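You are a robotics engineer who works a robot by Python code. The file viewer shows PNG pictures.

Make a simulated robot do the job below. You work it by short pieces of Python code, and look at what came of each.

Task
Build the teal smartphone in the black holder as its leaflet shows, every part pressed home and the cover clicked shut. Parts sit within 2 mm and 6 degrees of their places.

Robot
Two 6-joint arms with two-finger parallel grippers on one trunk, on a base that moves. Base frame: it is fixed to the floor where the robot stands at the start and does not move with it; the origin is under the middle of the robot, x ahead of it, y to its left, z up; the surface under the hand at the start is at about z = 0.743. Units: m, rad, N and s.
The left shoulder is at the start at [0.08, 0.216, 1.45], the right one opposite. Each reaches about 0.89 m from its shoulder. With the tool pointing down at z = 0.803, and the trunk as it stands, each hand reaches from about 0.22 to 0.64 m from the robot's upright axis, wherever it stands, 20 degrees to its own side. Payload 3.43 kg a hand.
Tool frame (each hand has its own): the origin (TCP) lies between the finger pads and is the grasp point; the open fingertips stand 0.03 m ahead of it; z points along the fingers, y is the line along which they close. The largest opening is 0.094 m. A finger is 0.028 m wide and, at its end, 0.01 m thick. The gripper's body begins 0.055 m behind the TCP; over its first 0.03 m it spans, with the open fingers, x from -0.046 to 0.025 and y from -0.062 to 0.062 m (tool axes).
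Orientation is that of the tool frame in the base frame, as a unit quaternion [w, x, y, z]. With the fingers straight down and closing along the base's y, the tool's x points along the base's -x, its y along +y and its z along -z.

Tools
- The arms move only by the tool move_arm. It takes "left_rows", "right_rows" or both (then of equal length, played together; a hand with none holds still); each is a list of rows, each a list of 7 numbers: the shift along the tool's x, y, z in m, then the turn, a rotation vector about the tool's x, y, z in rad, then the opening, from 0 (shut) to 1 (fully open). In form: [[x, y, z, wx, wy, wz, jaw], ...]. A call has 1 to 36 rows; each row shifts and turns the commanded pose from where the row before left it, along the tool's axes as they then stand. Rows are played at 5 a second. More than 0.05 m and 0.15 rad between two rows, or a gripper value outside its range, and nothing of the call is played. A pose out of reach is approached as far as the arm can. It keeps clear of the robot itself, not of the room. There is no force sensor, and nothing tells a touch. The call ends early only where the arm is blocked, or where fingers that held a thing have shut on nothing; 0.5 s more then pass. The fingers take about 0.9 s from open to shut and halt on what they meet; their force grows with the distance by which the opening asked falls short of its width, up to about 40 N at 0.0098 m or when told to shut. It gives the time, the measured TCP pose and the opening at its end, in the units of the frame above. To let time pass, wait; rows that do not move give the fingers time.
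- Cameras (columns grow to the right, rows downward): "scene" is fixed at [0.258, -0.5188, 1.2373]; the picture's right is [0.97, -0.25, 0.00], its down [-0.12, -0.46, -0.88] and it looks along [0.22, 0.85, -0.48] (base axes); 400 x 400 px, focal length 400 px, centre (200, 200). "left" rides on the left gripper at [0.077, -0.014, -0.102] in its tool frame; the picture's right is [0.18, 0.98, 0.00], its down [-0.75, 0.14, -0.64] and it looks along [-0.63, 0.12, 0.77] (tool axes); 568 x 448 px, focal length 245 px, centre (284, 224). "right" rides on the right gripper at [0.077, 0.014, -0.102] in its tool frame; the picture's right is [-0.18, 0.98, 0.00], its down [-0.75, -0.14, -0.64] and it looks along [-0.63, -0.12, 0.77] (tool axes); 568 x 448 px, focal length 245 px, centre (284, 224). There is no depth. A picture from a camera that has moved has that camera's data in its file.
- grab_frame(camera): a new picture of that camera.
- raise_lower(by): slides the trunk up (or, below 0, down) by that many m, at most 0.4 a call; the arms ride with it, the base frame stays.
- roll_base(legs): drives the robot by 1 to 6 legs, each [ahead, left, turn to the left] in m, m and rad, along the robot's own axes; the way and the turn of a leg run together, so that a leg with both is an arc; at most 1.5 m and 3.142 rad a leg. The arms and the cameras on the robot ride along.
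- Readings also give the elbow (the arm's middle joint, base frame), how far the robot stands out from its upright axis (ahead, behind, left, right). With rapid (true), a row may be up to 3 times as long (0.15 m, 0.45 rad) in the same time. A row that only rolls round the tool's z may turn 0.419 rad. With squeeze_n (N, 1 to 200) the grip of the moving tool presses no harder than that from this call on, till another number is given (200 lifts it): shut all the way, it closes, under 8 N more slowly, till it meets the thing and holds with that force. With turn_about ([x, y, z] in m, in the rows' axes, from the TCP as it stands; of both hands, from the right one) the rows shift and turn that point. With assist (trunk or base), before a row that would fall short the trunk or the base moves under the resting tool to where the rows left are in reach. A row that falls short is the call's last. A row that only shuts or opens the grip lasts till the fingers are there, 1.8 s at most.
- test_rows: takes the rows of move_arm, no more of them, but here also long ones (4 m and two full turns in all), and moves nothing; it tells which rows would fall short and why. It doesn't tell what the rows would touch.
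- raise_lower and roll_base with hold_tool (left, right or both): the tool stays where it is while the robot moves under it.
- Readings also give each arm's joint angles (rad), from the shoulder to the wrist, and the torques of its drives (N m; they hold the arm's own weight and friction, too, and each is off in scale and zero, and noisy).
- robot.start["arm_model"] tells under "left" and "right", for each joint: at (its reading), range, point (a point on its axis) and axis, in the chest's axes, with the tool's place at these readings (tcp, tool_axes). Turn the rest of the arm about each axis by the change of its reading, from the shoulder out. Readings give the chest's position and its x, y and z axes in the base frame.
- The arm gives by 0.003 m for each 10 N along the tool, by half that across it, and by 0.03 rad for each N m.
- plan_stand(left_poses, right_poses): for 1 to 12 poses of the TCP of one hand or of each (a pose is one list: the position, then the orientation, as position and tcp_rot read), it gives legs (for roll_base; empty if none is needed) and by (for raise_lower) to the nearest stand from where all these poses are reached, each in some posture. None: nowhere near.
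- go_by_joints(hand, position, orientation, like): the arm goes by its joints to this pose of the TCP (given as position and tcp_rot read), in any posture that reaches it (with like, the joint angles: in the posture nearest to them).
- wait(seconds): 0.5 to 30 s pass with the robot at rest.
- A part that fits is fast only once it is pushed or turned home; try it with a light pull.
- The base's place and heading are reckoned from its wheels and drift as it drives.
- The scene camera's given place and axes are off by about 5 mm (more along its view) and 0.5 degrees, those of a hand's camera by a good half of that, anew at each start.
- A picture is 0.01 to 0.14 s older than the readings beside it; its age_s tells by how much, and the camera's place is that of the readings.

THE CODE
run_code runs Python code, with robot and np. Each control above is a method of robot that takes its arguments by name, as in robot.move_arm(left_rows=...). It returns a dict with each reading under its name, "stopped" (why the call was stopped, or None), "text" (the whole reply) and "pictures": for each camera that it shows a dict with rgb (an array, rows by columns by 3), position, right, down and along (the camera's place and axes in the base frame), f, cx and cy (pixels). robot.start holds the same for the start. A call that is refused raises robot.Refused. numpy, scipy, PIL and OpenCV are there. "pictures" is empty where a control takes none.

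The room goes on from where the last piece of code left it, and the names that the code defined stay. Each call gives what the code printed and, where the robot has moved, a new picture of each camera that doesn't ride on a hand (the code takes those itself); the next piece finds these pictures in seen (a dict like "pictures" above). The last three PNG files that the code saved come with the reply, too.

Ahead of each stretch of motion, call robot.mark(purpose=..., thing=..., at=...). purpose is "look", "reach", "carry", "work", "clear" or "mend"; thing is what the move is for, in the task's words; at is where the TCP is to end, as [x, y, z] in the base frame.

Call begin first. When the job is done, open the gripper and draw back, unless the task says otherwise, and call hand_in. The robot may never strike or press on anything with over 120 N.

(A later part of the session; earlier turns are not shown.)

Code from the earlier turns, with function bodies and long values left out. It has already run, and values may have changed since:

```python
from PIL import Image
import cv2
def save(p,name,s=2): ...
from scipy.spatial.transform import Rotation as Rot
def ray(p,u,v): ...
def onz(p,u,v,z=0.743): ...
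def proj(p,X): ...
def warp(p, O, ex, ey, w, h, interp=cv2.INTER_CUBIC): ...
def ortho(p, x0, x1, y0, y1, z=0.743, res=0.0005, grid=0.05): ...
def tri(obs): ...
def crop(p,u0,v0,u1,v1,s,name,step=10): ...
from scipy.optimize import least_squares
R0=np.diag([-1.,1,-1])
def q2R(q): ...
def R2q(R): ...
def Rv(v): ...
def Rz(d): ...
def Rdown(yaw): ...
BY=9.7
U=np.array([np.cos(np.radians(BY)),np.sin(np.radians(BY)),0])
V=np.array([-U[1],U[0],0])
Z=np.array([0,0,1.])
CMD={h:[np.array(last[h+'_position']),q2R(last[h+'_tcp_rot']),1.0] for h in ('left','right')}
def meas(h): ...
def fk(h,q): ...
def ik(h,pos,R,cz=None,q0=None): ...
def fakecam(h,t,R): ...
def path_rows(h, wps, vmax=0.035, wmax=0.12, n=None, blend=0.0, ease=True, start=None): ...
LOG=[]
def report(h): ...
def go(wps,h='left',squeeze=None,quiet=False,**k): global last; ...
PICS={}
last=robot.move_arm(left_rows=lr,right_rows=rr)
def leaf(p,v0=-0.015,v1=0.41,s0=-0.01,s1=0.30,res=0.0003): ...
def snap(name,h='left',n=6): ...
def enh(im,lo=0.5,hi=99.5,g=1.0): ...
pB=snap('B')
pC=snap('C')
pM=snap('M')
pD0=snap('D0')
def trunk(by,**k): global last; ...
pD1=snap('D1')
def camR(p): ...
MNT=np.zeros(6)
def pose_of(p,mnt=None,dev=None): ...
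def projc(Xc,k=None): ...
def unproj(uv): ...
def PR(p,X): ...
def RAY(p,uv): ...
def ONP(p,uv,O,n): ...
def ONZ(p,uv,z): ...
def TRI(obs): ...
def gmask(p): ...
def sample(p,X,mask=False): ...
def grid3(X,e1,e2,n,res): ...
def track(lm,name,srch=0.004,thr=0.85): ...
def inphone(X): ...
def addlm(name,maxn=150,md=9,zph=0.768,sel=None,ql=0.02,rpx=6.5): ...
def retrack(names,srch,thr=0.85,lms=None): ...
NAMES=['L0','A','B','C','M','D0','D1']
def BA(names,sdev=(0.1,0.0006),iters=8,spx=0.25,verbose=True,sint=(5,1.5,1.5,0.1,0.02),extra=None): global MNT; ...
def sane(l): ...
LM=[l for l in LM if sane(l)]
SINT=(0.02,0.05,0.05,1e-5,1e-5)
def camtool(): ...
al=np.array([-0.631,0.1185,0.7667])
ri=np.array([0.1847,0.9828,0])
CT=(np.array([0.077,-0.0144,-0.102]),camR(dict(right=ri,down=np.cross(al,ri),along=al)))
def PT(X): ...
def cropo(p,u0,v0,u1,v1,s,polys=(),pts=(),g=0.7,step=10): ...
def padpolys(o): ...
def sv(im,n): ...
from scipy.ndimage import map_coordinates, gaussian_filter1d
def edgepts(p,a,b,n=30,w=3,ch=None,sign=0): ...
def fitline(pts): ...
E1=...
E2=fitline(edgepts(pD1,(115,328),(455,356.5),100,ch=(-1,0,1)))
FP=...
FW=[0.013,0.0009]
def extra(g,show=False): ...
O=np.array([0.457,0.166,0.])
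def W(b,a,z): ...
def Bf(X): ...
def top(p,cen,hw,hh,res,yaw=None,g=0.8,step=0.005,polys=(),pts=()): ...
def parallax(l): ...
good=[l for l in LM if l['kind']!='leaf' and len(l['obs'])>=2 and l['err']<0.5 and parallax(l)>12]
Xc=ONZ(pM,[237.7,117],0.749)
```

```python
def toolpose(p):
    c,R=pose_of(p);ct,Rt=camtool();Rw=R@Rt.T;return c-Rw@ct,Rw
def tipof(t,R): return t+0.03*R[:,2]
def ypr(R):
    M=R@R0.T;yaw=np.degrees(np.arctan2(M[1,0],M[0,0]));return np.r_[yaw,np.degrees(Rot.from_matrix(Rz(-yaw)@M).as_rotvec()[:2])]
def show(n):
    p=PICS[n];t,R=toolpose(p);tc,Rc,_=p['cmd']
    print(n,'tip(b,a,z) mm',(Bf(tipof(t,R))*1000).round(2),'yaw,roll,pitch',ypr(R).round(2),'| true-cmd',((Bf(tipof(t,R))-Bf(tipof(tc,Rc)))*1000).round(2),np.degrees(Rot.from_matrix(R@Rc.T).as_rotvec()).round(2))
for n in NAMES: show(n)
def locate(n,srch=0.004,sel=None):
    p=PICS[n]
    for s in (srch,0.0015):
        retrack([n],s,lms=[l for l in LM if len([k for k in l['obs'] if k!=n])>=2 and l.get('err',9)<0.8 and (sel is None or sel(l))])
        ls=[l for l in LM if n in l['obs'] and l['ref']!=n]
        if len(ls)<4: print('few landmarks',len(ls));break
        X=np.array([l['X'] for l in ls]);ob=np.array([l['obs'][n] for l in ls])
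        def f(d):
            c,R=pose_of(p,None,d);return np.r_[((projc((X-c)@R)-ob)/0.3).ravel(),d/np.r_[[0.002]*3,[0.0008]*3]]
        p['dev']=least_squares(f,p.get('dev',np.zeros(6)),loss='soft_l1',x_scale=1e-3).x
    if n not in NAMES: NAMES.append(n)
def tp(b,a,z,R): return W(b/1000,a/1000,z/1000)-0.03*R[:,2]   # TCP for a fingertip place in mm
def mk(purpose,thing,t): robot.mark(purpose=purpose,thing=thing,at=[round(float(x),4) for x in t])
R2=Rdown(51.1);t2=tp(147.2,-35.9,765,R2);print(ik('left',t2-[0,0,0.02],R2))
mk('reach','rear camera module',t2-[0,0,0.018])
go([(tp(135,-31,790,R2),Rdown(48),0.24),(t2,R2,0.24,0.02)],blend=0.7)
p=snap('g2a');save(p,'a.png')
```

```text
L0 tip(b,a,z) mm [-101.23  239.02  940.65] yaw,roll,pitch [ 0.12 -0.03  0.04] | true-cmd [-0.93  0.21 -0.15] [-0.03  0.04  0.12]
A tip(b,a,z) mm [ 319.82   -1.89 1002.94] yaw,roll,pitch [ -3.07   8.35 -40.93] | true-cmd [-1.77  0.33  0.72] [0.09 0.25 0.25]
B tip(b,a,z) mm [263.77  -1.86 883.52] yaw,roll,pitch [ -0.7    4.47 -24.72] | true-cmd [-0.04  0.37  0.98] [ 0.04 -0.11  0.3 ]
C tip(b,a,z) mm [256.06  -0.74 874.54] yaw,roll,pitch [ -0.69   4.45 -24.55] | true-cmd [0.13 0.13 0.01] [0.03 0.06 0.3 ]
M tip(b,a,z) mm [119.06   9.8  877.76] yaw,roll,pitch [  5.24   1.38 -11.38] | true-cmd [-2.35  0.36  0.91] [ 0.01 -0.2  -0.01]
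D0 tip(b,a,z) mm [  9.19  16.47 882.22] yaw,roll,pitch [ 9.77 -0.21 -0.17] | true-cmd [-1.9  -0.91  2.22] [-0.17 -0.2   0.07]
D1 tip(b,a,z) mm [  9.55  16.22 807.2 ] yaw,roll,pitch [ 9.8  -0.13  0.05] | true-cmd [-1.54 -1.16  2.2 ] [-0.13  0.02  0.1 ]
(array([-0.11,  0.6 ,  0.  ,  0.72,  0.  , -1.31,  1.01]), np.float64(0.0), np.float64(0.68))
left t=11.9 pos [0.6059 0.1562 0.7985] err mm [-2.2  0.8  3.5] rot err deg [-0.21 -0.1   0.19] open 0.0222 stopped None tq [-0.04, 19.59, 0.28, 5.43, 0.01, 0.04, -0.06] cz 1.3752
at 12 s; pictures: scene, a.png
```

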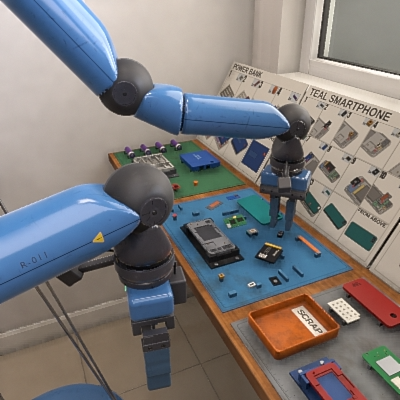

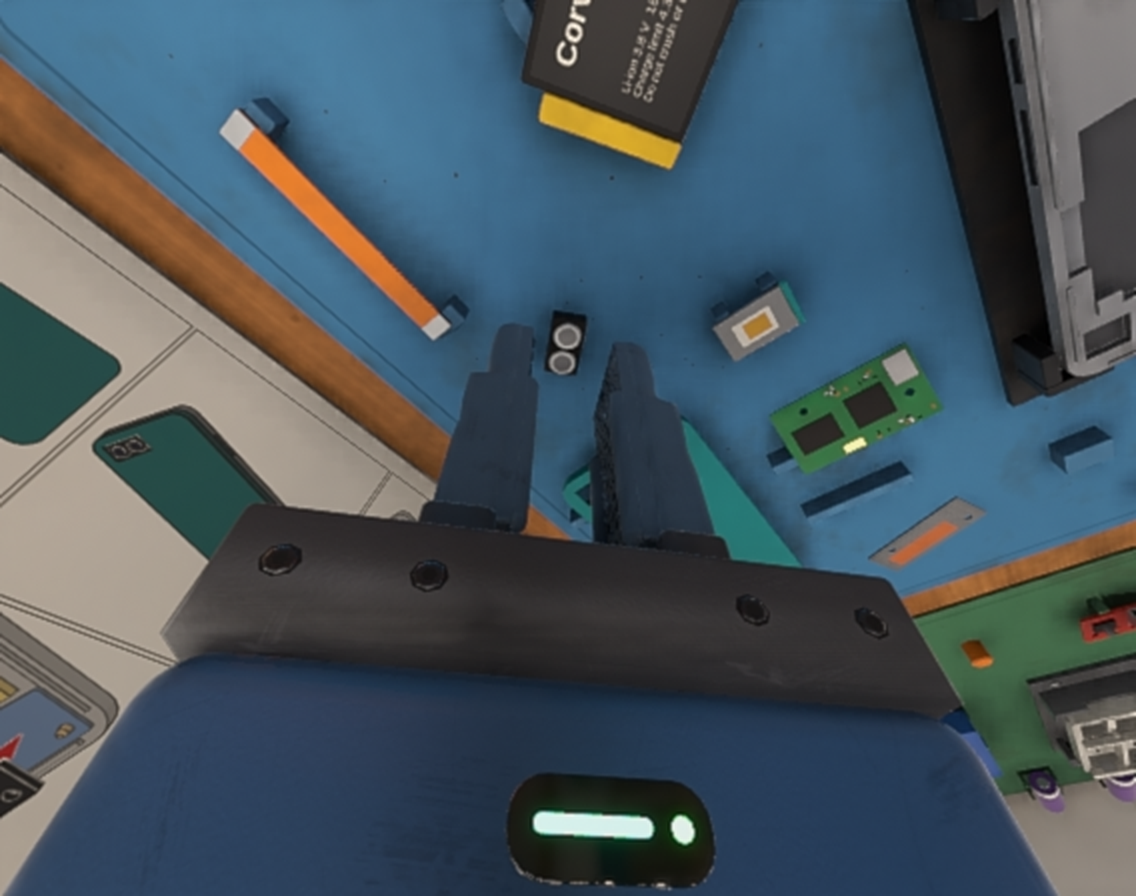

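```python
def inphone(X):
    b,a,_=Bf(X);return abs(b+0.009)<0.029 and abs(a-0.004)<0.064
def grow(n,others=None,ql=0.004,sel=None,srch=0.006,**k):
    global LM
    k0=len(LM);addlm(n,zph=ZD,ql=ql,sel=sel,**k);new=LM[k0:]
    others=others or NAMES
    for s in (srch,0.002):
        retrack(others,s,lms=new)
        for l in new:
            if len(l['obs'])>=2:
                X,e=TRI([(m,*uv) for m,uv in l['obs'].items()]);X0=l['X'];l['X']=X
                if not sane(l) or parallax(l)<3: l['X']=X0
    LM=LM[:k0]+[l for l in new if len(l['obs'])>=2]
def prune(th=0.9):
    for l in LM:
        for n in list(l['obs']):
            if n!=l['ref'] and np.linalg.norm(PR(PICS[n],l['X'])-l['obs'][n])>th: del l['obs'][n]
def ba(v=True,it=5): BA(NAMES,sint=SINT,extra=extra,sdev=(0.12,0.0007),verbose=v,iters=it)
ZD=0.7637
LM=[l for l in LM if len(l['obs'])>=2]
locate('g2a');grow('g2a',maxn=250);grow('M',maxn=200);grow('D1',maxn=200);ba(False);LM=[l for l in LM if sane(l)];retrack(NAMES,0.0015);ba(False);prune();ba();show('g2a')
good=[l for l in LM if l['kind']!='leaf' and len(l['obs'])>=2 and l.get('err',9)<0.5 and parallax(l)>18]
sv(top(pM,W(0.12,0.02,0.748),0.18,0.09,0.00024,step=0.02,pts=[(l['X'],'%.1f'%(l['X'][2]*1000-700)) for l in good]),'a.png')
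sv(np.hstack([top(PICS[n],Xc,0.018,0.02,0.00005,yaw=51.1) for n in ('M','g2a')]),'b.png')
```

```text
K [244.8986 284.0145 223.997    0.       0.    ] +- [0.02   0.0494 0.0498 0.     0.    ]
mount deg [ 0.13 -0.09  0.13] +- [0.1  0.09 0.04] mm [ 0.79 -1.2  -0.04] +- [0.27 0.33 0.6 ]
L0 91 med px 0.17 [ 0.06  0.05 -0.02] [-0.6  -0.43  0.3 ]
A 36 med px 0.01 [-0.04  0.04 -0.  ] [ 0.11 -0.15 -0.33]
B 131 med px 0.02 [-0.04 -0.07  0.04] [-0.23  0.43 -0.1 ]
C 138 med px 0.02 [-0.06 -0.05  0.01] [ 0.71 -0.27  0.16]
M 133 med px 0.08 [ 0.14 -0.01 -0.35] [-1.35  0.08  0.2 ]
D0 227 med px 0.07 [-0.05 -0.12  0.04] [ 1.22 -0.18  0.45]
D1 188 med px 0.06 [-0.07  0.07  0.04] [ 0.07 -0.11 -1.19]
g2a 68 med px 0.10 [-0.01  0.12  0.07] [0.07 0.63 0.51]
g2a tip(b,a,z) mm [145.51 -36.42 767.4 ] yaw,roll,pitch [51.4  -0.12  0.28] | true-cmd [-1.69 -0.52  2.4 ] [-0.29  0.08  0.3 ]
at 12 s; pictures: a.png, b.png
```

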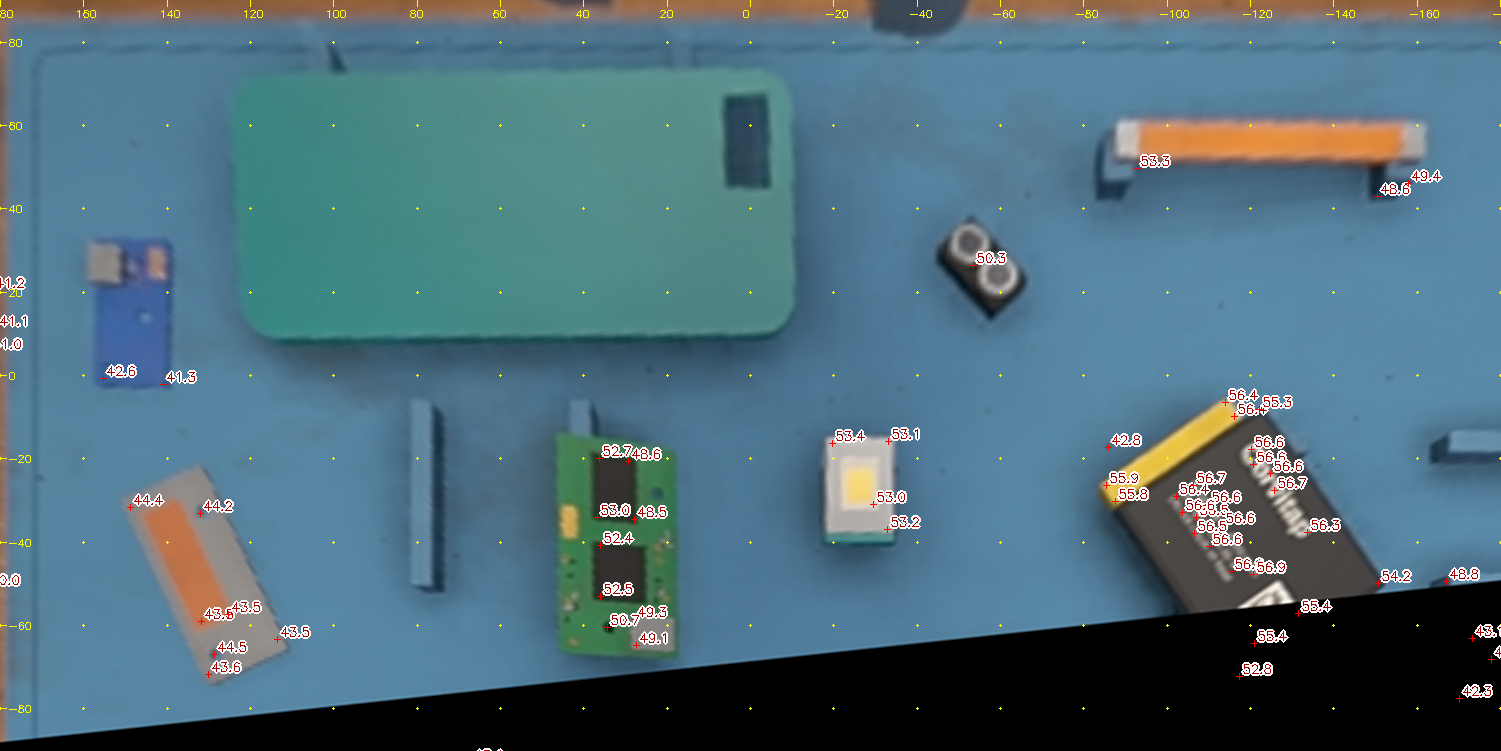

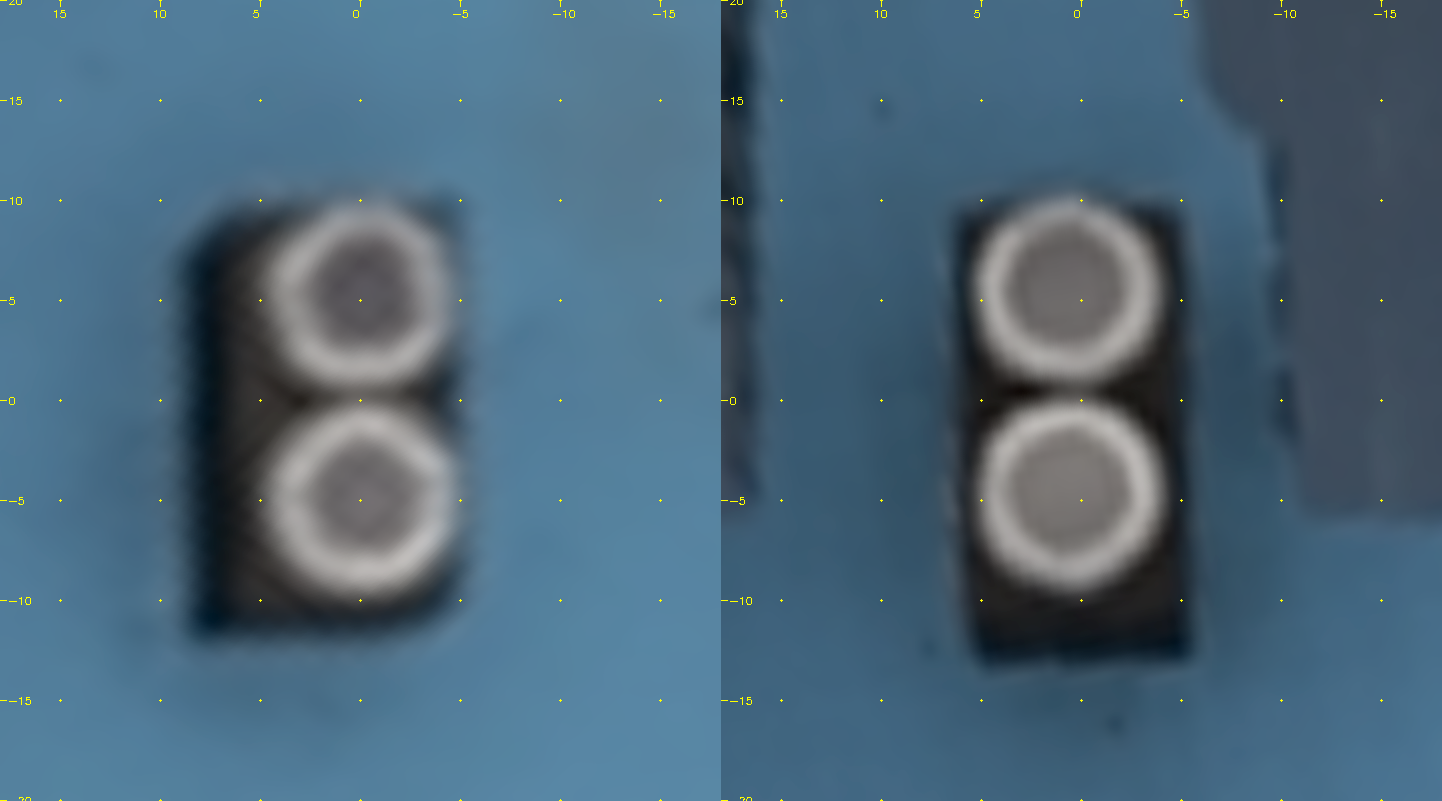

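```python
OFF=[np.zeros(3),np.eye(3)]   # true tip = cmd tip + OFF0 ; true R = OFF1 @ cmd R
def setoff(n):
    p=PICS[n];t,R=toolpose(p);tc,Rc,_=p['cmd'];OFF[0]=tipof(t,R)-tipof(tc,Rc);OFF[1]=R@Rc.T
def wp(tip,R,jaw=None,v=0.035):
    Rc=OFF[1].T@R;return (np.asarray(tip)-OFF[0]-0.03*Rc[:,2],Rc,jaw,v)
def Wm(b,a,z): return W(b/1000,a/1000,z/1000)
def look(n,**k):
    p=snap(n);p.update(k);locate(n);show(n);print('   landmarks',sum(n in l['obs'] for l in LM),'dev',np.degrees(p['dev'][:3]).round(2),(p['dev'][3:]*1000).round(2));return p
def kill(cen,r):
    for l in LM:
        if np.linalg.norm((l['X']-cen)[:2])<r: l['dead']=True
setoff('g2a')
R2=Rdown(51.6);X2=Xc+Rz(51.1)@np.array([-0.00008,0.00046,0]);X2[2]=0.7458
mk('reach','rear camera module',X2+[0,0,0.03])
go([wp(X2,R2,0.19,0.008)])
p=look('g2b');print(Bf(X2)*1000)
sv(cropo(p,235,145,340,225,10),'a.png')
sv(cropo(PICS['g2a'],480,60,568,210,8),'b.png')
```

```text
left t=13.0 pos [0.6069 0.1544 0.7755] err mm [-2.3 -1.9  2.1] rot err deg [ 0.01 -0.03  0.04] open 0.019 stopped None tq [0.14, 19.92, 0.18, 5.47, -0.03, 0.03, -0.02] cz 1.3752
g2b tip(b,a,z) mm [145.86 -36.46 745.68] yaw,roll,pitch [51.34  0.07 -0.2 ] | true-cmd [-2.63 -1.36  2.28] [-0.09  0.01  0.04]
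   landmarks 46 dev [-0.01  0.05  0.14] [-0.8  -0.26  0.59]
[146.7979 -35.6199 745.8   ]
at 13 s; pictures: scene, a.png, b.png
```

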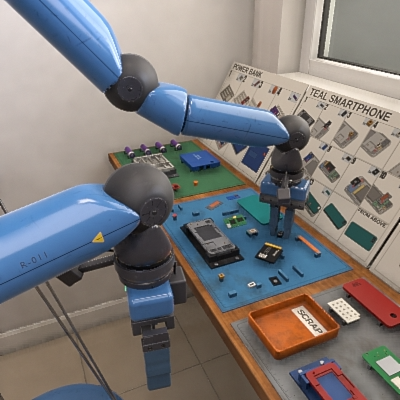

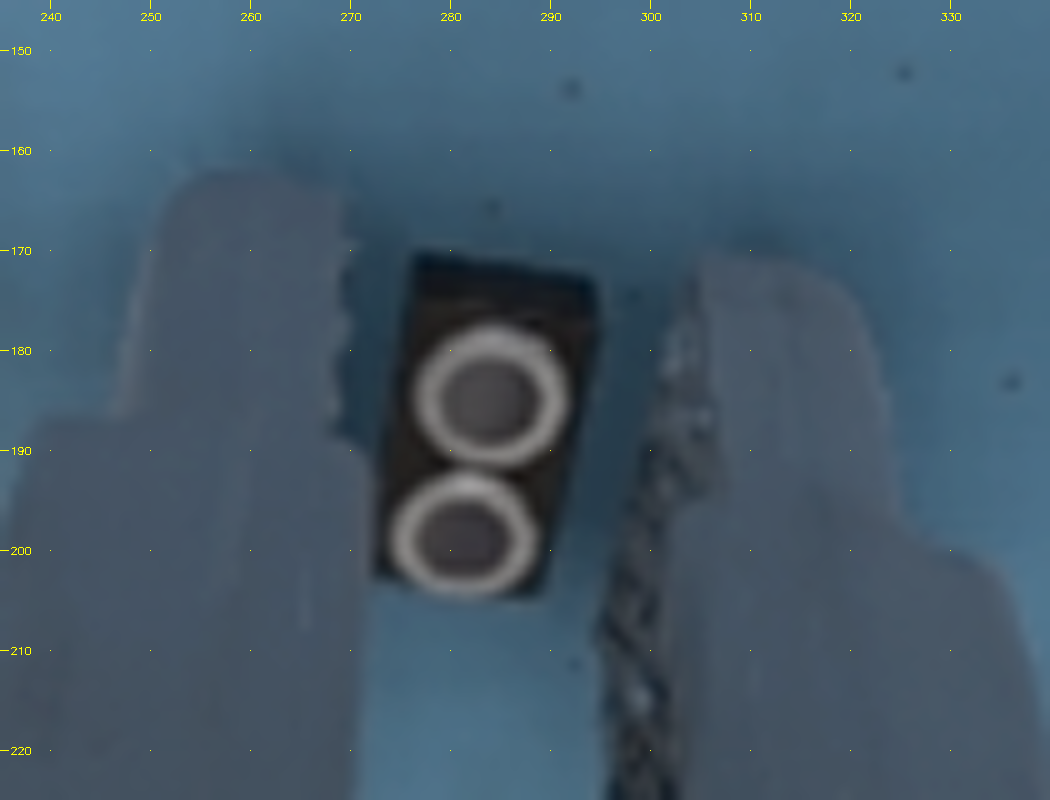

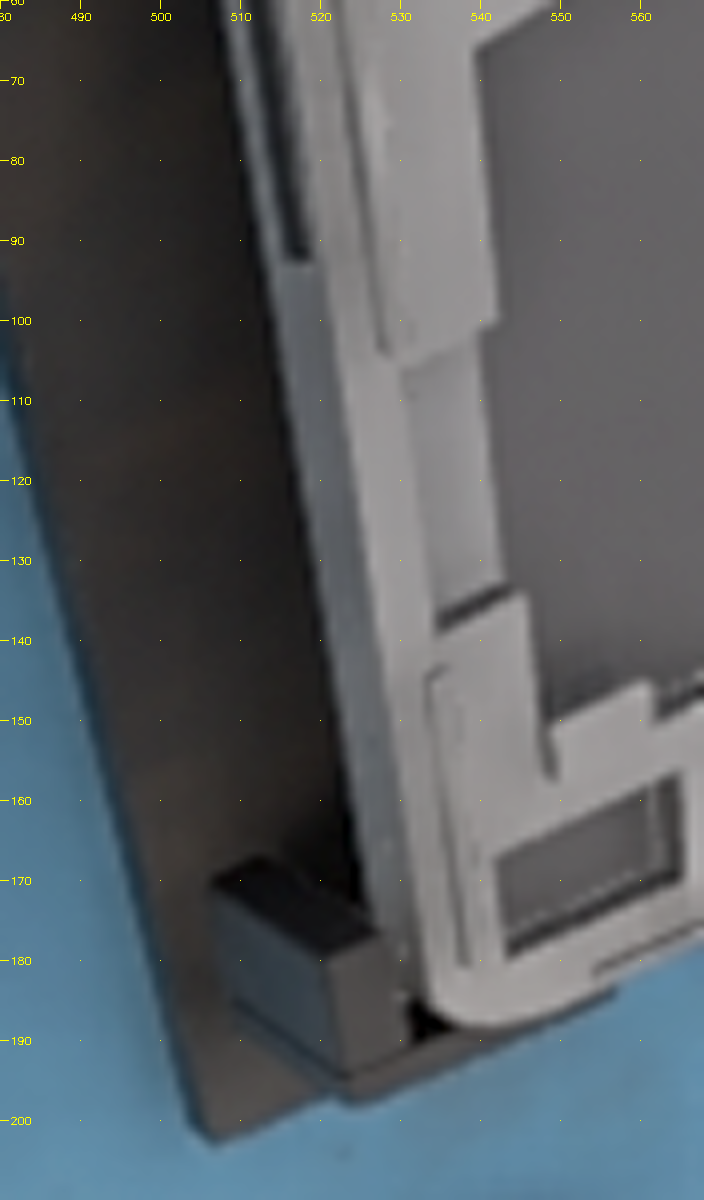

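```python
def jaw(j,squeeze=None,h='left'):
    global last
    kw={h+'_rows':[[0,0,0,0,0,0,float(j)]]}
    if squeeze: kw['squeeze_n']=squeeze
    last=robot.move_arm(**kw);CMD[h][2]=j;report(h)
def rect(x0,x1,y0,y1,z): return np.array([[x0,y0,z],[x1,y0,z],[x1,y1,z],[x0,y1,z],[x0,y0,z]],float)
def circ(x,y,r,z,n=24): a=np.linspace(0,2*np.pi,n+1);return np.stack([x+r*np.cos(a),y+r*np.sin(a),np.full(n+1,z)],1)
def seg(*p): return np.array(p,float)
def poseR(q): return Rz(q[3])@Rv(np.radians([q[4],q[5],0])) if len(q)>=6 else Rz(q[3])
def place(polys,q):  # q: b,a,z (mm), yaw (base deg), roll, pitch ; polys in mm, part frame
    R=poseR(q);c=Wm(*q[:3]);return [c+pl/1000@R.T for pl in polys]
def fitmodel(names,fn,x0,free,w=(2.0,1.2,0.8),sp=0.7,usemask=False,prior=None,pr=True):
    # fn(x,name)->list of world polylines
    x=np.array(x0,float);free=list(free)
    cnt={n:[[max(1,int(np.linalg.norm(b-a)*1000/sp)) for a,b in zip(pl[:-1],pl[1:])] for pl in fn(x,n)] for n in names}
    def pts(x,n):
        Pp=[];T=[]
        for pl,cs in zip(fn(x,n),cnt[n]):
            for a,b,c in zip(pl[:-1],pl[1:],cs):
                f=(np.arange(c)+.5)/c
                if c>5: f=f[1:-1]
                Pp.append(a+f[:,None]*(b-a));T.append(np.tile((b-a)/np.linalg.norm(b-a),(len(f),1)))
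        return np.vstack(Pp),np.vstack(T)
    for ww in w:
        data=[]
        for n in names:
            p=PICS[n];Pp,T=pts(x,n);uv=PR(p,Pp);t=PR(p,Pp+T*1e-4)-uv;t/=np.linalg.norm(t,axis=1,keepdims=True);nn=np.stack([-t[:,1],t[:,0]],1)
            s=np.arange(-ww-1,ww+1.001,0.05);g=0
            for o in(-0.5,0,0.5):
                q=uv[:,None]+s[None,:,None]*nn[:,None]+o*t[:,None]-0.5
                g=g+cv2.remap(p['rgb'].astype(np.float32),q[...,0].astype(np.float32),q[...,1].astype(np.float32),cv2.INTER_CUBIC)/3
            g=np.linalg.norm(gaussian_filter1d(g,8,axis=1,order=1,mode='nearest'),axis=2)[:,20:-20]*20
            k=g.argmax(1);m=g.max(1);ok=(k>0)&(k<g.shape[1]-1)&(m>3)&(uv[:,0]>2)&(uv[:,0]<566)&(uv[:,1]>2)
            if usemask: ok&=gmask(p)[np.clip(uv[:,1].astype(int),0,447),np.clip(uv[:,0].astype(int),0,567)]>0
            data.append((n,ok,uv+s[20:-20][k][:,None]*nn,nn,np.minimum(1,m/15)))
        def f(y):
            xx=x.copy();xx[free]=y
            r=[(((PR(PICS[n],pts(xx,n)[0])-e)*nn).sum(1)*wt)[ok] for n,ok,e,nn,wt in data]
            return np.concatenate(r+[0.01*(y-np.array(x0,float)[free])])
        so=least_squares(f,x[free],loss='cauchy',f_scale=0.35);x[free]=so.x
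    if pr: print('fit',x.round(2),'n',len(so.fun),'med %.2f'%np.median(np.abs(so.fun)))
    return x
def inhand(n,q):
    t,R=toolpose(PICS[n]);M=R@R0.T   # M: hand frame with x forward, y left, z up
    return M.T@(Wm(*q[:3])-tipof(t,R)),M.T@poseR(q)
def partpose(n,H):
    t,R=toolpose(PICS[n]);M=R@R0.T
    return np.r_[Bf(tipof(t,R)+M@H[0])*1000,ypr(M@H[1]@R0)]
def handfor(q,H):
    M=poseR(q)@H[1].T;return Wm(*q[:3])-M@H[0],M@R0
kill(X2,0.02)
jaw(0,25)
p=look('g2c')
M2=[circ(5,0,4.6,7.8),circ(-5,0,4.6,7.8),circ(5,0,3.1,7.8),circ(-5,0,3.1,7.8)]
x=fitmodel(['M','g2a','g2b'],lambda x,n:place([circ(s*x[6],0,r,7.8) for s in(-1,1) for r in x[7:9]],x),[146.8,-35.6,742.1,51.6,0,0,5,4.6,3.1],[0,1,2,3,6,7,8])
M2=[circ(s*x[6],0,r,7.8) for s in(-1,1) for r in x[7:9]]
q=fitmodel(['g2c'],lambda x,n:place(M2,x),x[:6],[0,1,3])
H=inhand('g2c',q);print(H[0]*1000,ypr(H[1]@R0))
B2=[rect(-10,10,-5.5,5.5,0),rect(-10,10,-5.5,5.5,6)]
sv(cropo(p,235,145,340,225,10,[PR(p,pl) for pl in place(M2+B2,q)]),'a.png')
```

```text
left t=14.3 pos [0.6066 0.1546 0.7752] err mm [-2.6 -1.7  1.8] rot err deg [ 0.01 -0.03  0.04] open 0.0112 stopped None tq [0.37, 19.25, 0.22, 5.65, 0.01, 0.01, -0.04] cz 1.3752
g2c tip(b,a,z) mm [145.97 -36.37 744.73] yaw,roll,pitch [51.33  0.08 -0.17] | true-cmd [-2.52 -1.27  1.33] [-0.11  0.04  0.03]
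   landmarks 48 dev [-0.04  0.06  0.14] [-0.36 -0.31 -0.12]
fit [146.62 -35.66 742.37  51.83   0.     0.     5.04   4.51   4.51] n 295 med 0.10
fit [146.92 -35.48 742.37  50.12   0.     0.  ] n 79 med 0.17
[ 1.2998  0.0379 -2.3609] [-1.2121 -0.0846  0.1711]
at 14 s; pictures: scene, a.png
```

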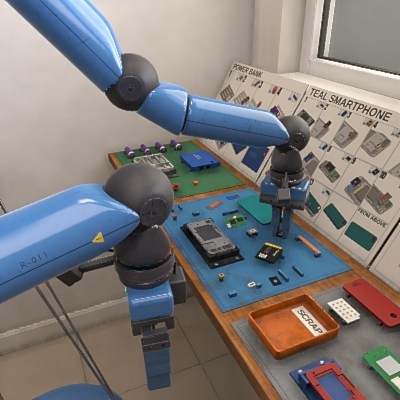

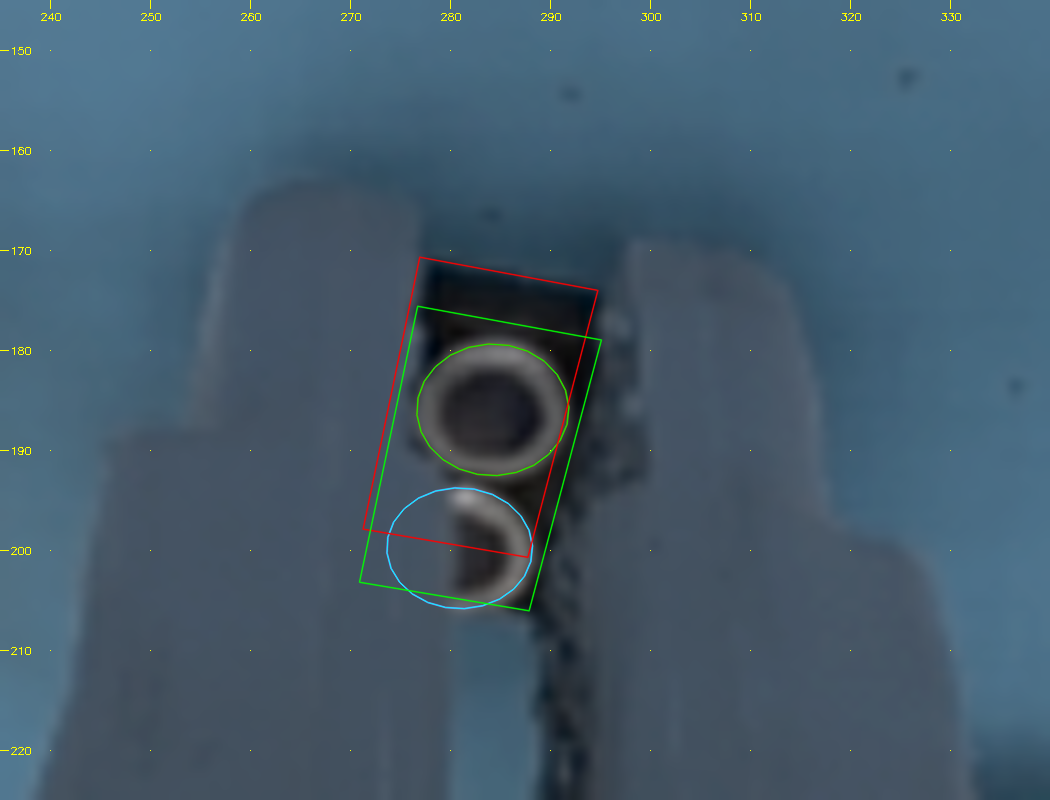

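```python
H=(H[0],np.eye(3));setoff('g2c')
def gos(wps,settle=1,**k):
    global last
    h='left';sq=k.pop('squeeze',None)
    rows,end=path_rows(h,wps,**k);rows+=[[0,0,0,0,0,0,rows[-1][6]]]*settle
    kw={'left_rows':rows}
    if sq: kw['squeeze_n']=sq
    last=robot.move_arm(**kw);CMD[h]=end;LOG.append((h,[np.copy(e) for e in end],{k:v for k,v in last.items() if k!='pictures'}));report(h)
    if last['stopped']: print(last['text'])
def cur(): return tipof(*CMD['left'][:2])+OFF[0],OFF[1]@CMD['left'][1]
def arc(tip,R,jaw=None,zc=0.790,jaw0=None,vend=0.012,**k):
    t0,Ra=cur();a=t0.copy();a[2]=zc;b=np.array(tip);b[2]=max(zc,tip[2]+0.004)
    gos([wp(a,Ra,jaw0,0.022),wp(b,R,jaw),wp(tip,R,jaw,vend)],blend=0.8,**k)
def heldmask(H,box):
    pts=np.array([[x,y,z] for x in box[0:2] for y in box[2:4] for z in box[4:6]])/1000
    hp=H[0]+pts@H[1].T
    return [PT(hp@R0+[0,0,0.03])]
tip,R=handfor([4.85,-50.65,770,BY],H)
mk('carry','rear camera module',tip+[0,0,0.022])
arc(tip,R)
p=look('p2a',extra=heldmask(H,[-12,12,-7,7,0,8]))
save(p,'a.png')
sv(top(p,W(-0.012,-0.025,ZD),0.045,0.038,0.00007),'b.png')
```

```text
left t=17.1 pos [0.4704 0.1165 0.8028] err mm [-0.9 -1.8  1.8] rot err deg [0.01 0.05 0.32] open 0.0112 stopped None tq [0.03, 11.56, 0.23, 6.2, -0.02, 0.04, 0.04] cz 1.3752
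p2a tip(b,a,z) mm [  4.29 -50.97 772.74] yaw,roll,pitch [10.    0.09 -0.06] | true-cmd [-1.78 -1.55  1.72] [-0.01 -0.    0.34]
   landmarks 89 dev [-0.04 -0.   -0.04] [1.2  0.2  0.24]
at 17 s; pictures: scene, a.png, b.png
```

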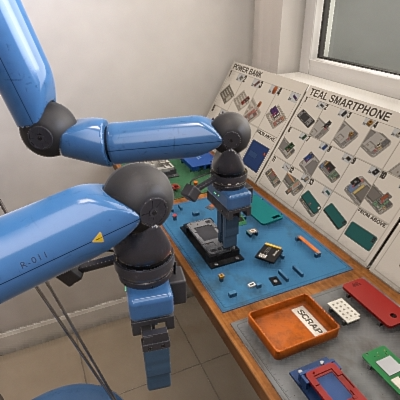

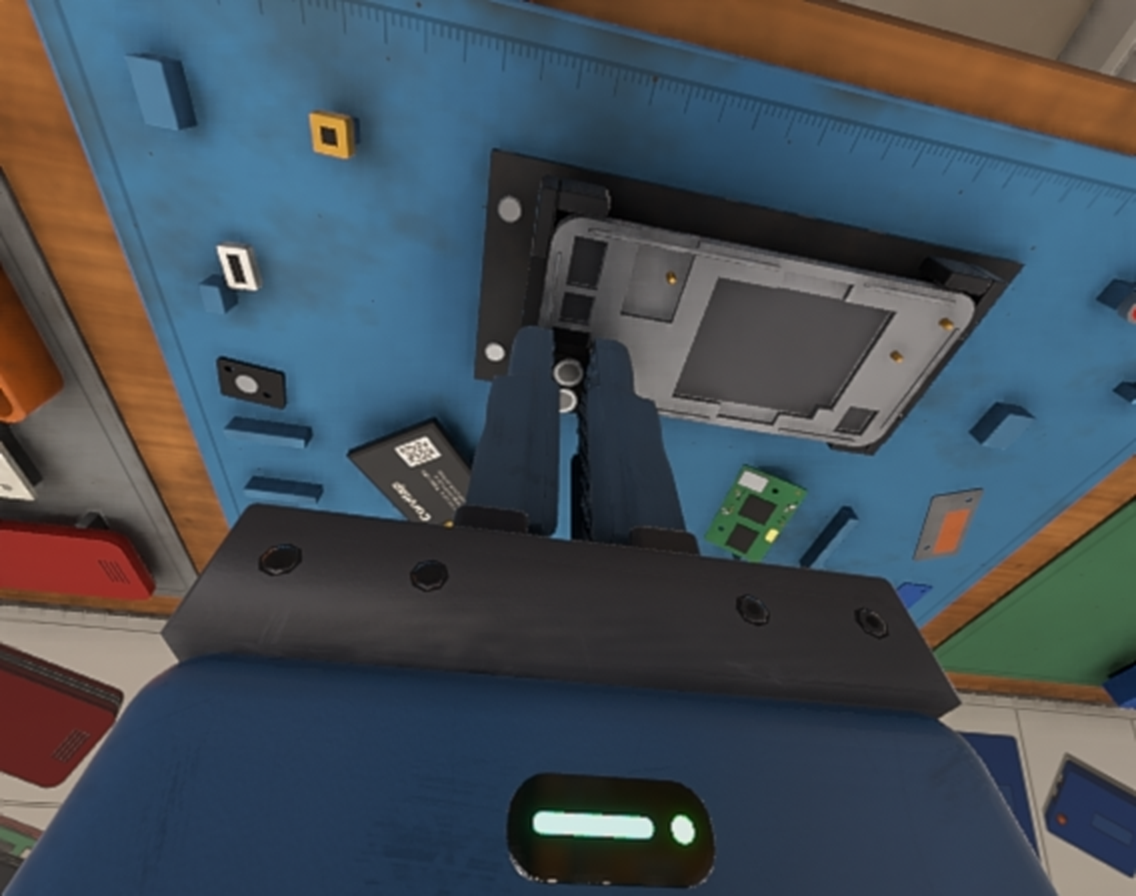

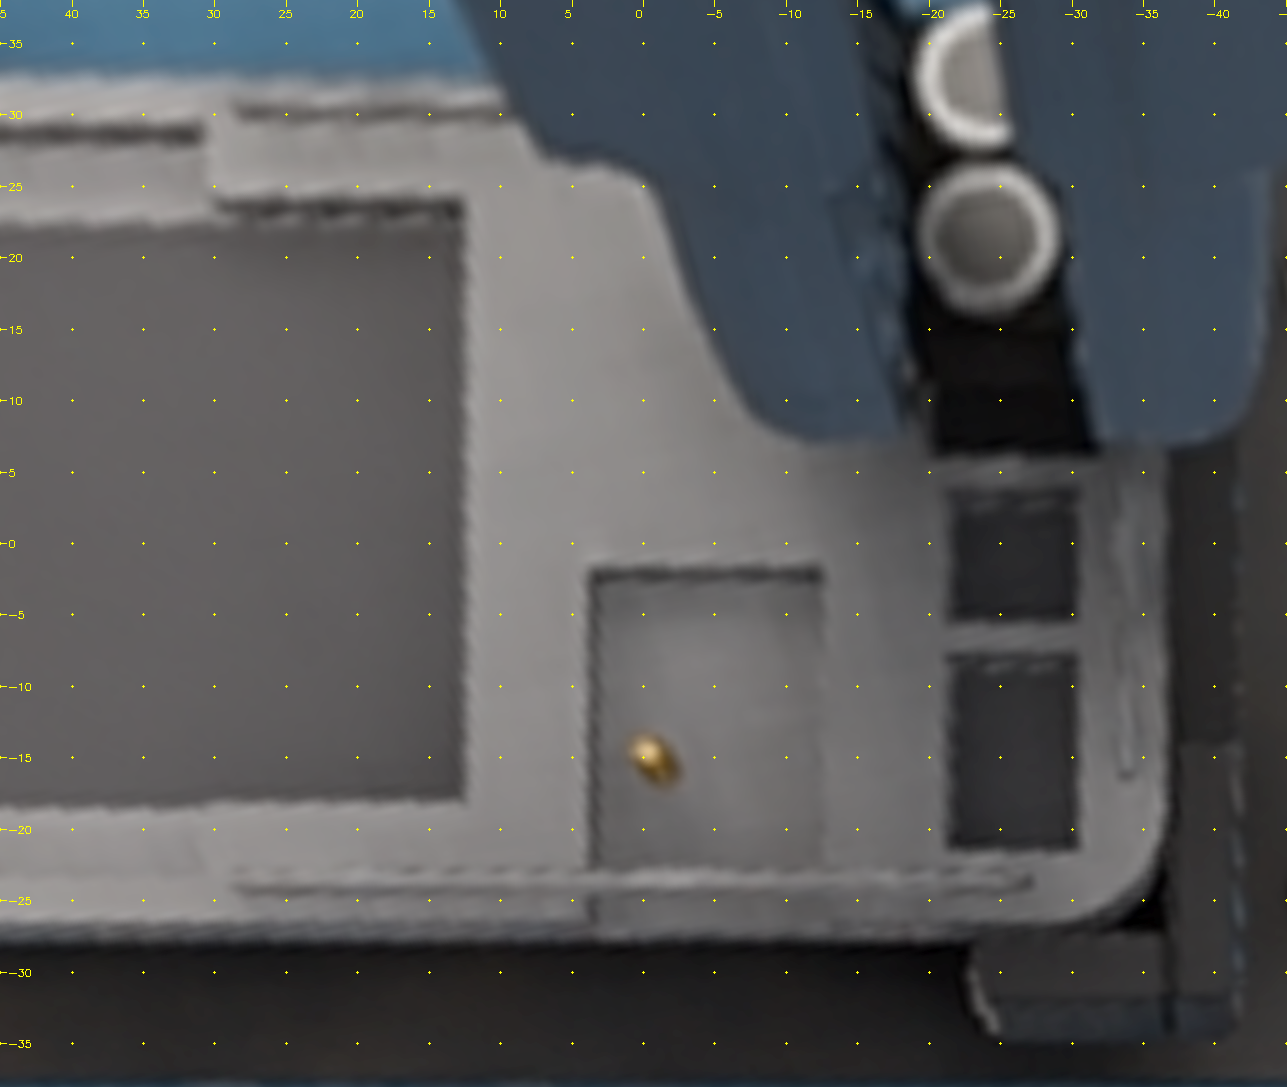

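```python
grow('p2a',maxn=300);grow('g2b',maxn=200,sel=lambda X,k:np.linalg.norm((X-X2)[:2])>0.025);ba(False);LM=[l for l in LM if sane(l)];retrack(NAMES,0.0015);ba(False);prune();ba(6)
for n in ['g2b','g2c','p2a']: show(n)
PK=dict(cam=[6.2,27.5,-56.8,-44.5],fcam=[-5.5,3.9,-55.3,-46],ear=[-21.4,-7.4,-55.3,-46],mot=[16.5,28,50.3,61.6],bat=[-17.8,24.4,-12.3,45.3],sim=[-22,-1.5,-37.5,-21],out=[-26.6,32.6,-61.4,69.2])
def pkpolys(k,r):
    b0,b1,a0,a1=r
    if k=='bat': return [seg([b0,a1,0],[b0,29,0]),seg([b0,5,0],[b0,a0,0],[b1,a0,0],[b1,5,0]),seg([b1,29,0],[b1,38,0]),seg([18,a1,0],[b0,a1,0])]
    if k=='sim': return [seg([-22,a0,0],[b1,a0,0],[b1,a1,0],[-22,a1,0])]
    if k=='out': return [seg([b0,-52,0],[b0,-39,0]),seg([b0,-19,0],[b0,60,0]),seg([b1,-52,0],[b1,60,0]),seg([-18,a0,0],[24,a0,0]),seg([-18,a1,0],[24,a1,0])]
    return [rect(b0,b1,a0,a1,0)]
ks=list(PK)
x0=np.r_[-12,0,763.7,BY,0,0,np.concatenate([PK[k] for k in ks])]
fn=lambda x,n:place(sum([pkpolys(k,x[6+4*i:10+4*i]) for i,k in enumerate(ks)],[]),x)
x=fitmodel(['D0','D1','p2a','L0','g2a','g2b'],fn,x0,[2,3,4,5]+list(range(6,len(x0))),usemask=True,w=(1.0,0.8),sp=1.0)
for i,k in enumerate(ks):
    r=x[6+4*i:10+4*i];PK[k]=r;print(k,r.round(2),'size',(r[1]-r[0]).round(2),(r[3]-r[2]).round(2),'centre',((r[1]+r[0])/2).round(2),((r[3]+r[2])/2).round(2))
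QP=x[:6].copy()
sv(top(pD1,Wm(*QP[:3]),0.072,0.038,0.0001,yaw=QP[3],polys=fn(x,0)),'a.png')
sv(top(p,Wm(*QP[:3]),0.072,0.038,0.0001,yaw=QP[3],polys=fn(x,0),pts=[(l['X'],'%.1f'%(l['X'][2]*1000-700)) for l in LM if l['kind']=='phone' and 'p2a' in l['obs']]),'b.png')
```

```text
K [244.8984 284.0158 223.9963   0.       0.    ] +- [0.02   0.0492 0.0497 0.     0.    ]
mount deg [ 0.1  -0.07  0.12] +- [0.08 0.09 0.04] mm [ 0.75 -1.29 -0.06] +- [0.25 0.29 0.55]
D0 254 med px 0.08 [-0.04 -0.14  0.01] [ 0.97 -0.13  0.34]
D1 211 med px 0.07 [-0.07  0.08  0.02] [ 0.   -0.02 -1.29]
g2a 119 med px 0.06 [0.   0.11 0.05] [0.25 0.59 0.39]
g2b 99 med px 0.06 [0.   0.05 0.12] [-0.59 -0.27  0.44]
g2c 97 med px 0.07 [-0.03  0.05  0.12] [-0.14 -0.34 -0.28]
p2a 126 med px 0.08 [-0.05 -0.04 -0.03] [1.01 0.37 0.03]
g2b tip(b,a,z) mm [146.1  -36.51 745.55] yaw,roll,pitch [51.31  0.08 -0.21] | true-cmd [-2.39 -1.4   2.15] [-0.08  0.01  0.01]
g2c tip(b,a,z) mm [146.21 -36.42 744.59] yaw,roll,pitch [51.32  0.09 -0.19] | true-cmd [-2.28 -1.32  1.19] [-0.09  0.04  0.02]
p2a tip(b,a,z) mm [  4.2  -50.81 772.57] yaw,roll,pitch [10.01  0.07 -0.09] | true-cmd [-1.87 -1.39  1.54] [-0.02 -0.04  0.34]
fit [-12.     0.   763.06   9.75   0.02  -0.37   5.98  27.48 -56.96 -44.36  -5.52   3.99 -55.26 -45.98 -21.56  -7.53 -55.36 -45.93  16.37  27.83  50.34  61.52
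 -18.06  24.34 -12.14  45.19 -22.    -1.48 -37.45 -20.74 -26.58  32.74 -61.36  69.29] n 2178 med 0.10
cam [  5.98  27.48 -56.96 -44.36] size 21.5 12.6 centre 16.73 -50.66
fcam [ -5.52   3.99 -55.26 -45.98] size 9.51 9.28 centre -0.77 -50.62
ear [-21.56  -7.53 -55.36 -45.93] size 14.03 9.43 centre -14.55 -50.64
mot [16.37 27.83 50.34 61.52] size 11.46 11.18 centre 22.1 55.93
bat [-18.06  24.34 -12.14  45.19] size 42.4 57.33 centre 3.14 16.53
sim [-22.    -1.48 -37.45 -20.74] size 20.52 16.71 centre -11.74 -29.1
out [-26.58  32.74 -61.36  69.29] size 59.32 130.65 centre 3.08 3.97
at 17 s; pictures: a.png, b.png
```

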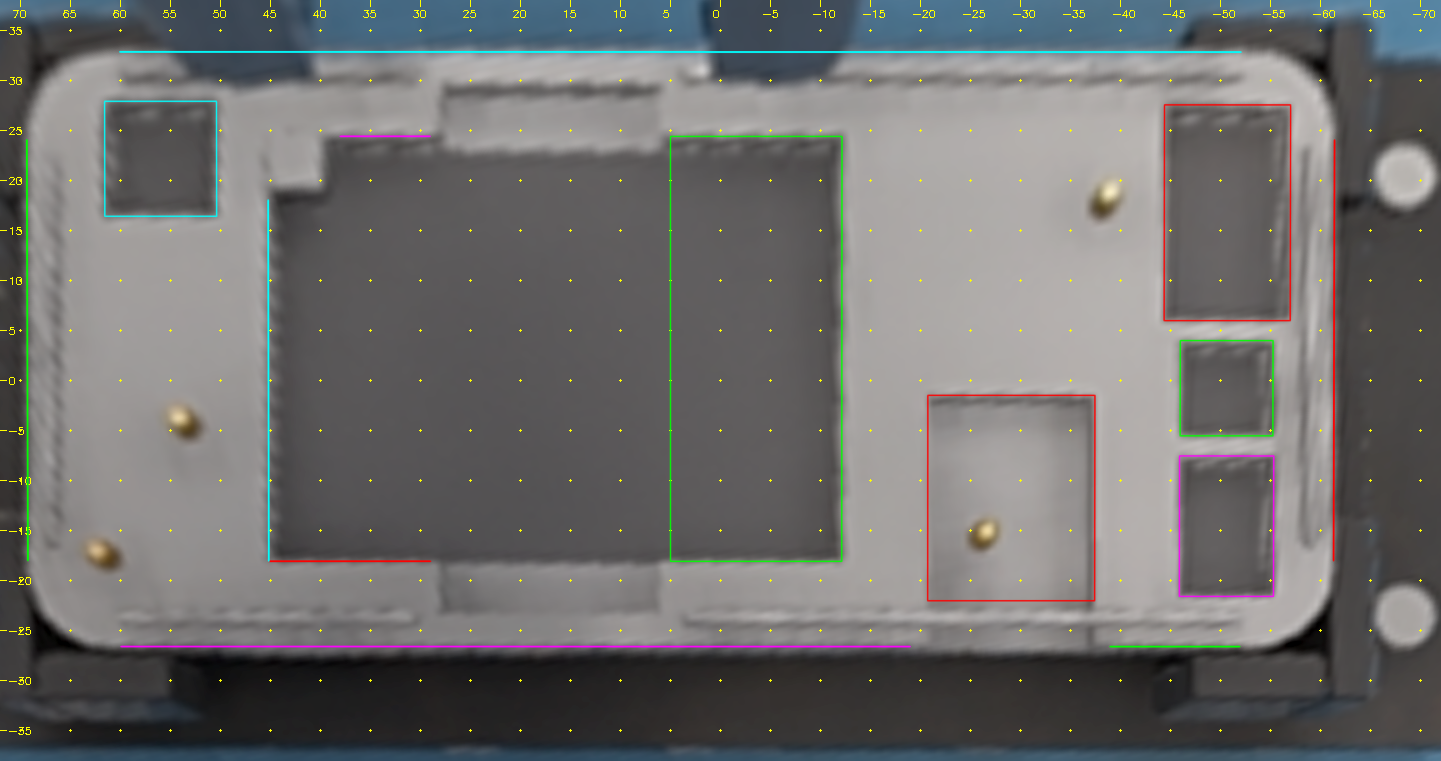

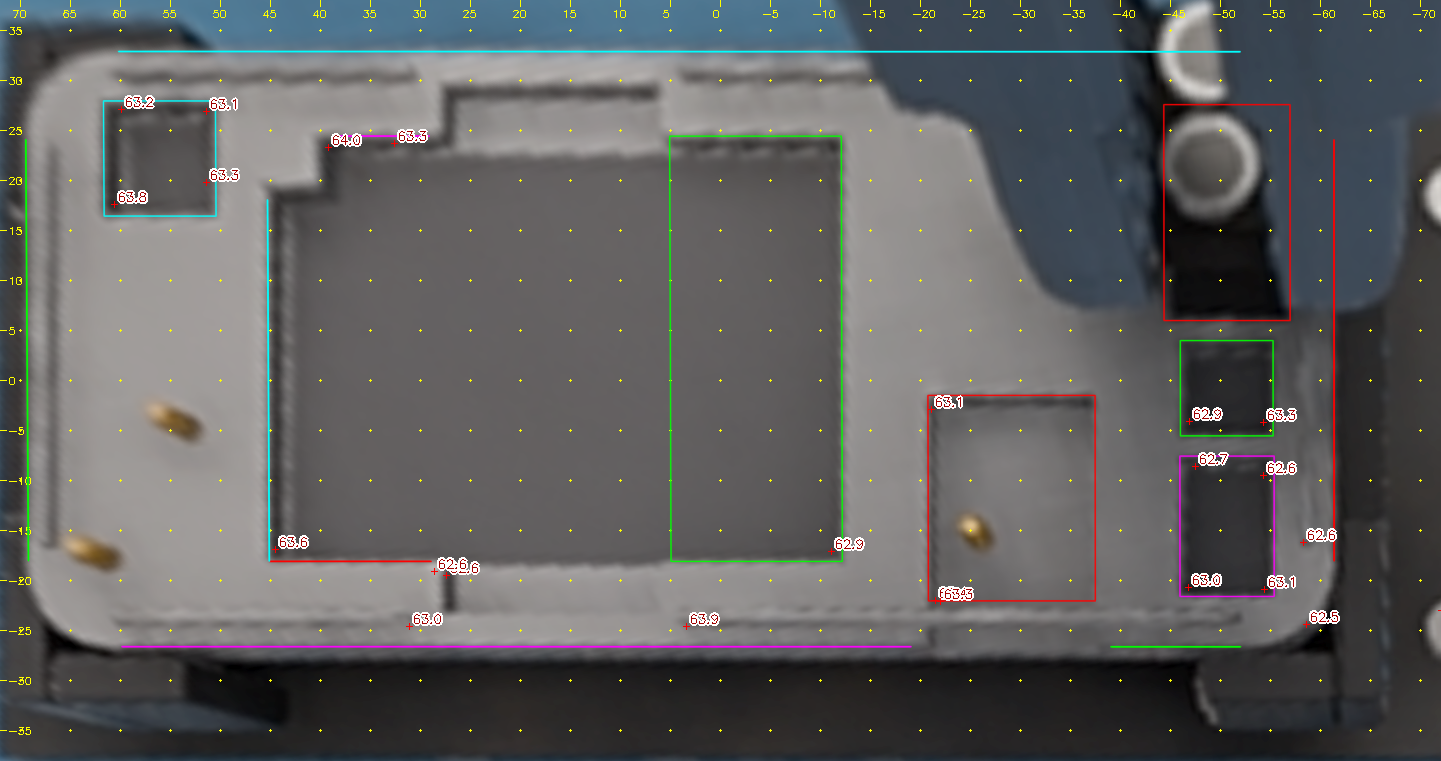

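```python
ZD=0.7631;QP=np.array([-12,0,763.08,9.75,0,0.])
def ph(b,a,z=0,yaw=0): 
    return np.r_[Bf(place([np.array([[b,a,z]],float)],QP)[0][0])*1000,QP[3]+yaw]
def relph(q):
    return np.r_[poseR(QP).T@(Wm(*q[:3])-Wm(*QP[:3]))*1000,q[3]-QP[3],q[4:]].round(2)
def tipph(n):
    t,R=toolpose(PICS[n]);return relph(np.r_[Bf(tipof(t,R))*1000,ypr(R)])
def phcheck(n,keys):
    return fitmodel([n],lambda x,n:place(sum([pkpolys(k,PK[k]) for k in keys],[]),x),QP,[0,1,2,3],usemask=True,w=(1.0,0.7))
q=partpose('p2a',H);print('predicted',relph(q));print('seen',relph(fitmodel(['p2a'],lambda x,n:place(M2,x),q,[0,1])))
setoff('p2a');tip,R=handfor(ph(16.73,-50.66,1.0),H)
mk('carry','rear camera module',tip+[0,0,0.028])
gos([wp(tip,R,0,0.003)],settle=2)
HM=heldmask(H,[-12,12,-7,7,0,8])
p=look('p2b',extra=HM);q=partpose('p2b',H);print('predicted',relph(q));phcheck('p2b',['fcam','ear','bat','sim','mot'])
sv(cropo(p,235,125,340,215,10,[PR(p,pl) for pl in place(B2,q)+place(pkpolys('cam',PK['cam']),QP)]),'a.png')
```

```text
predicted [ 17.46 -50.77   7.13   0.26   0.07  -0.09]
fit [  5.82 -50.62 770.21  10.01   0.07  -0.09] n 84 med 0.17
seen [ 17.77 -50.63   7.13   0.26   0.07  -0.09]
left t=18.4 pos [0.4694 0.1183 0.797 ] err mm [-1.2  0.   2.1] rot err deg [ 0.1  -0.14  0.11] open 0.0112 stopped None tq [-0.07, 10.03, 0.26, 5.26, 0.01, -0.33, 0.01] cz 1.3752
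p2b tip(b,a,z) mm [  3.27 -50.41 767.31] yaw,roll,pitch [ 9.5   0.13 -0.1 ] | true-cmd [-2.07 -1.12  2.41] [ 0.12 -0.11  0.1 ]
   landmarks 110 dev [-0.    0.1   0.08] [ 0.38  1.02 -1.35]
predicted [ 16.53 -50.39   1.87  -0.25   0.13  -0.1 ]
fit [-12.35   0.05 763.18   9.69   0.     0.  ] n 342 med 0.10
at 18 s; pictures: scene, a.png
```

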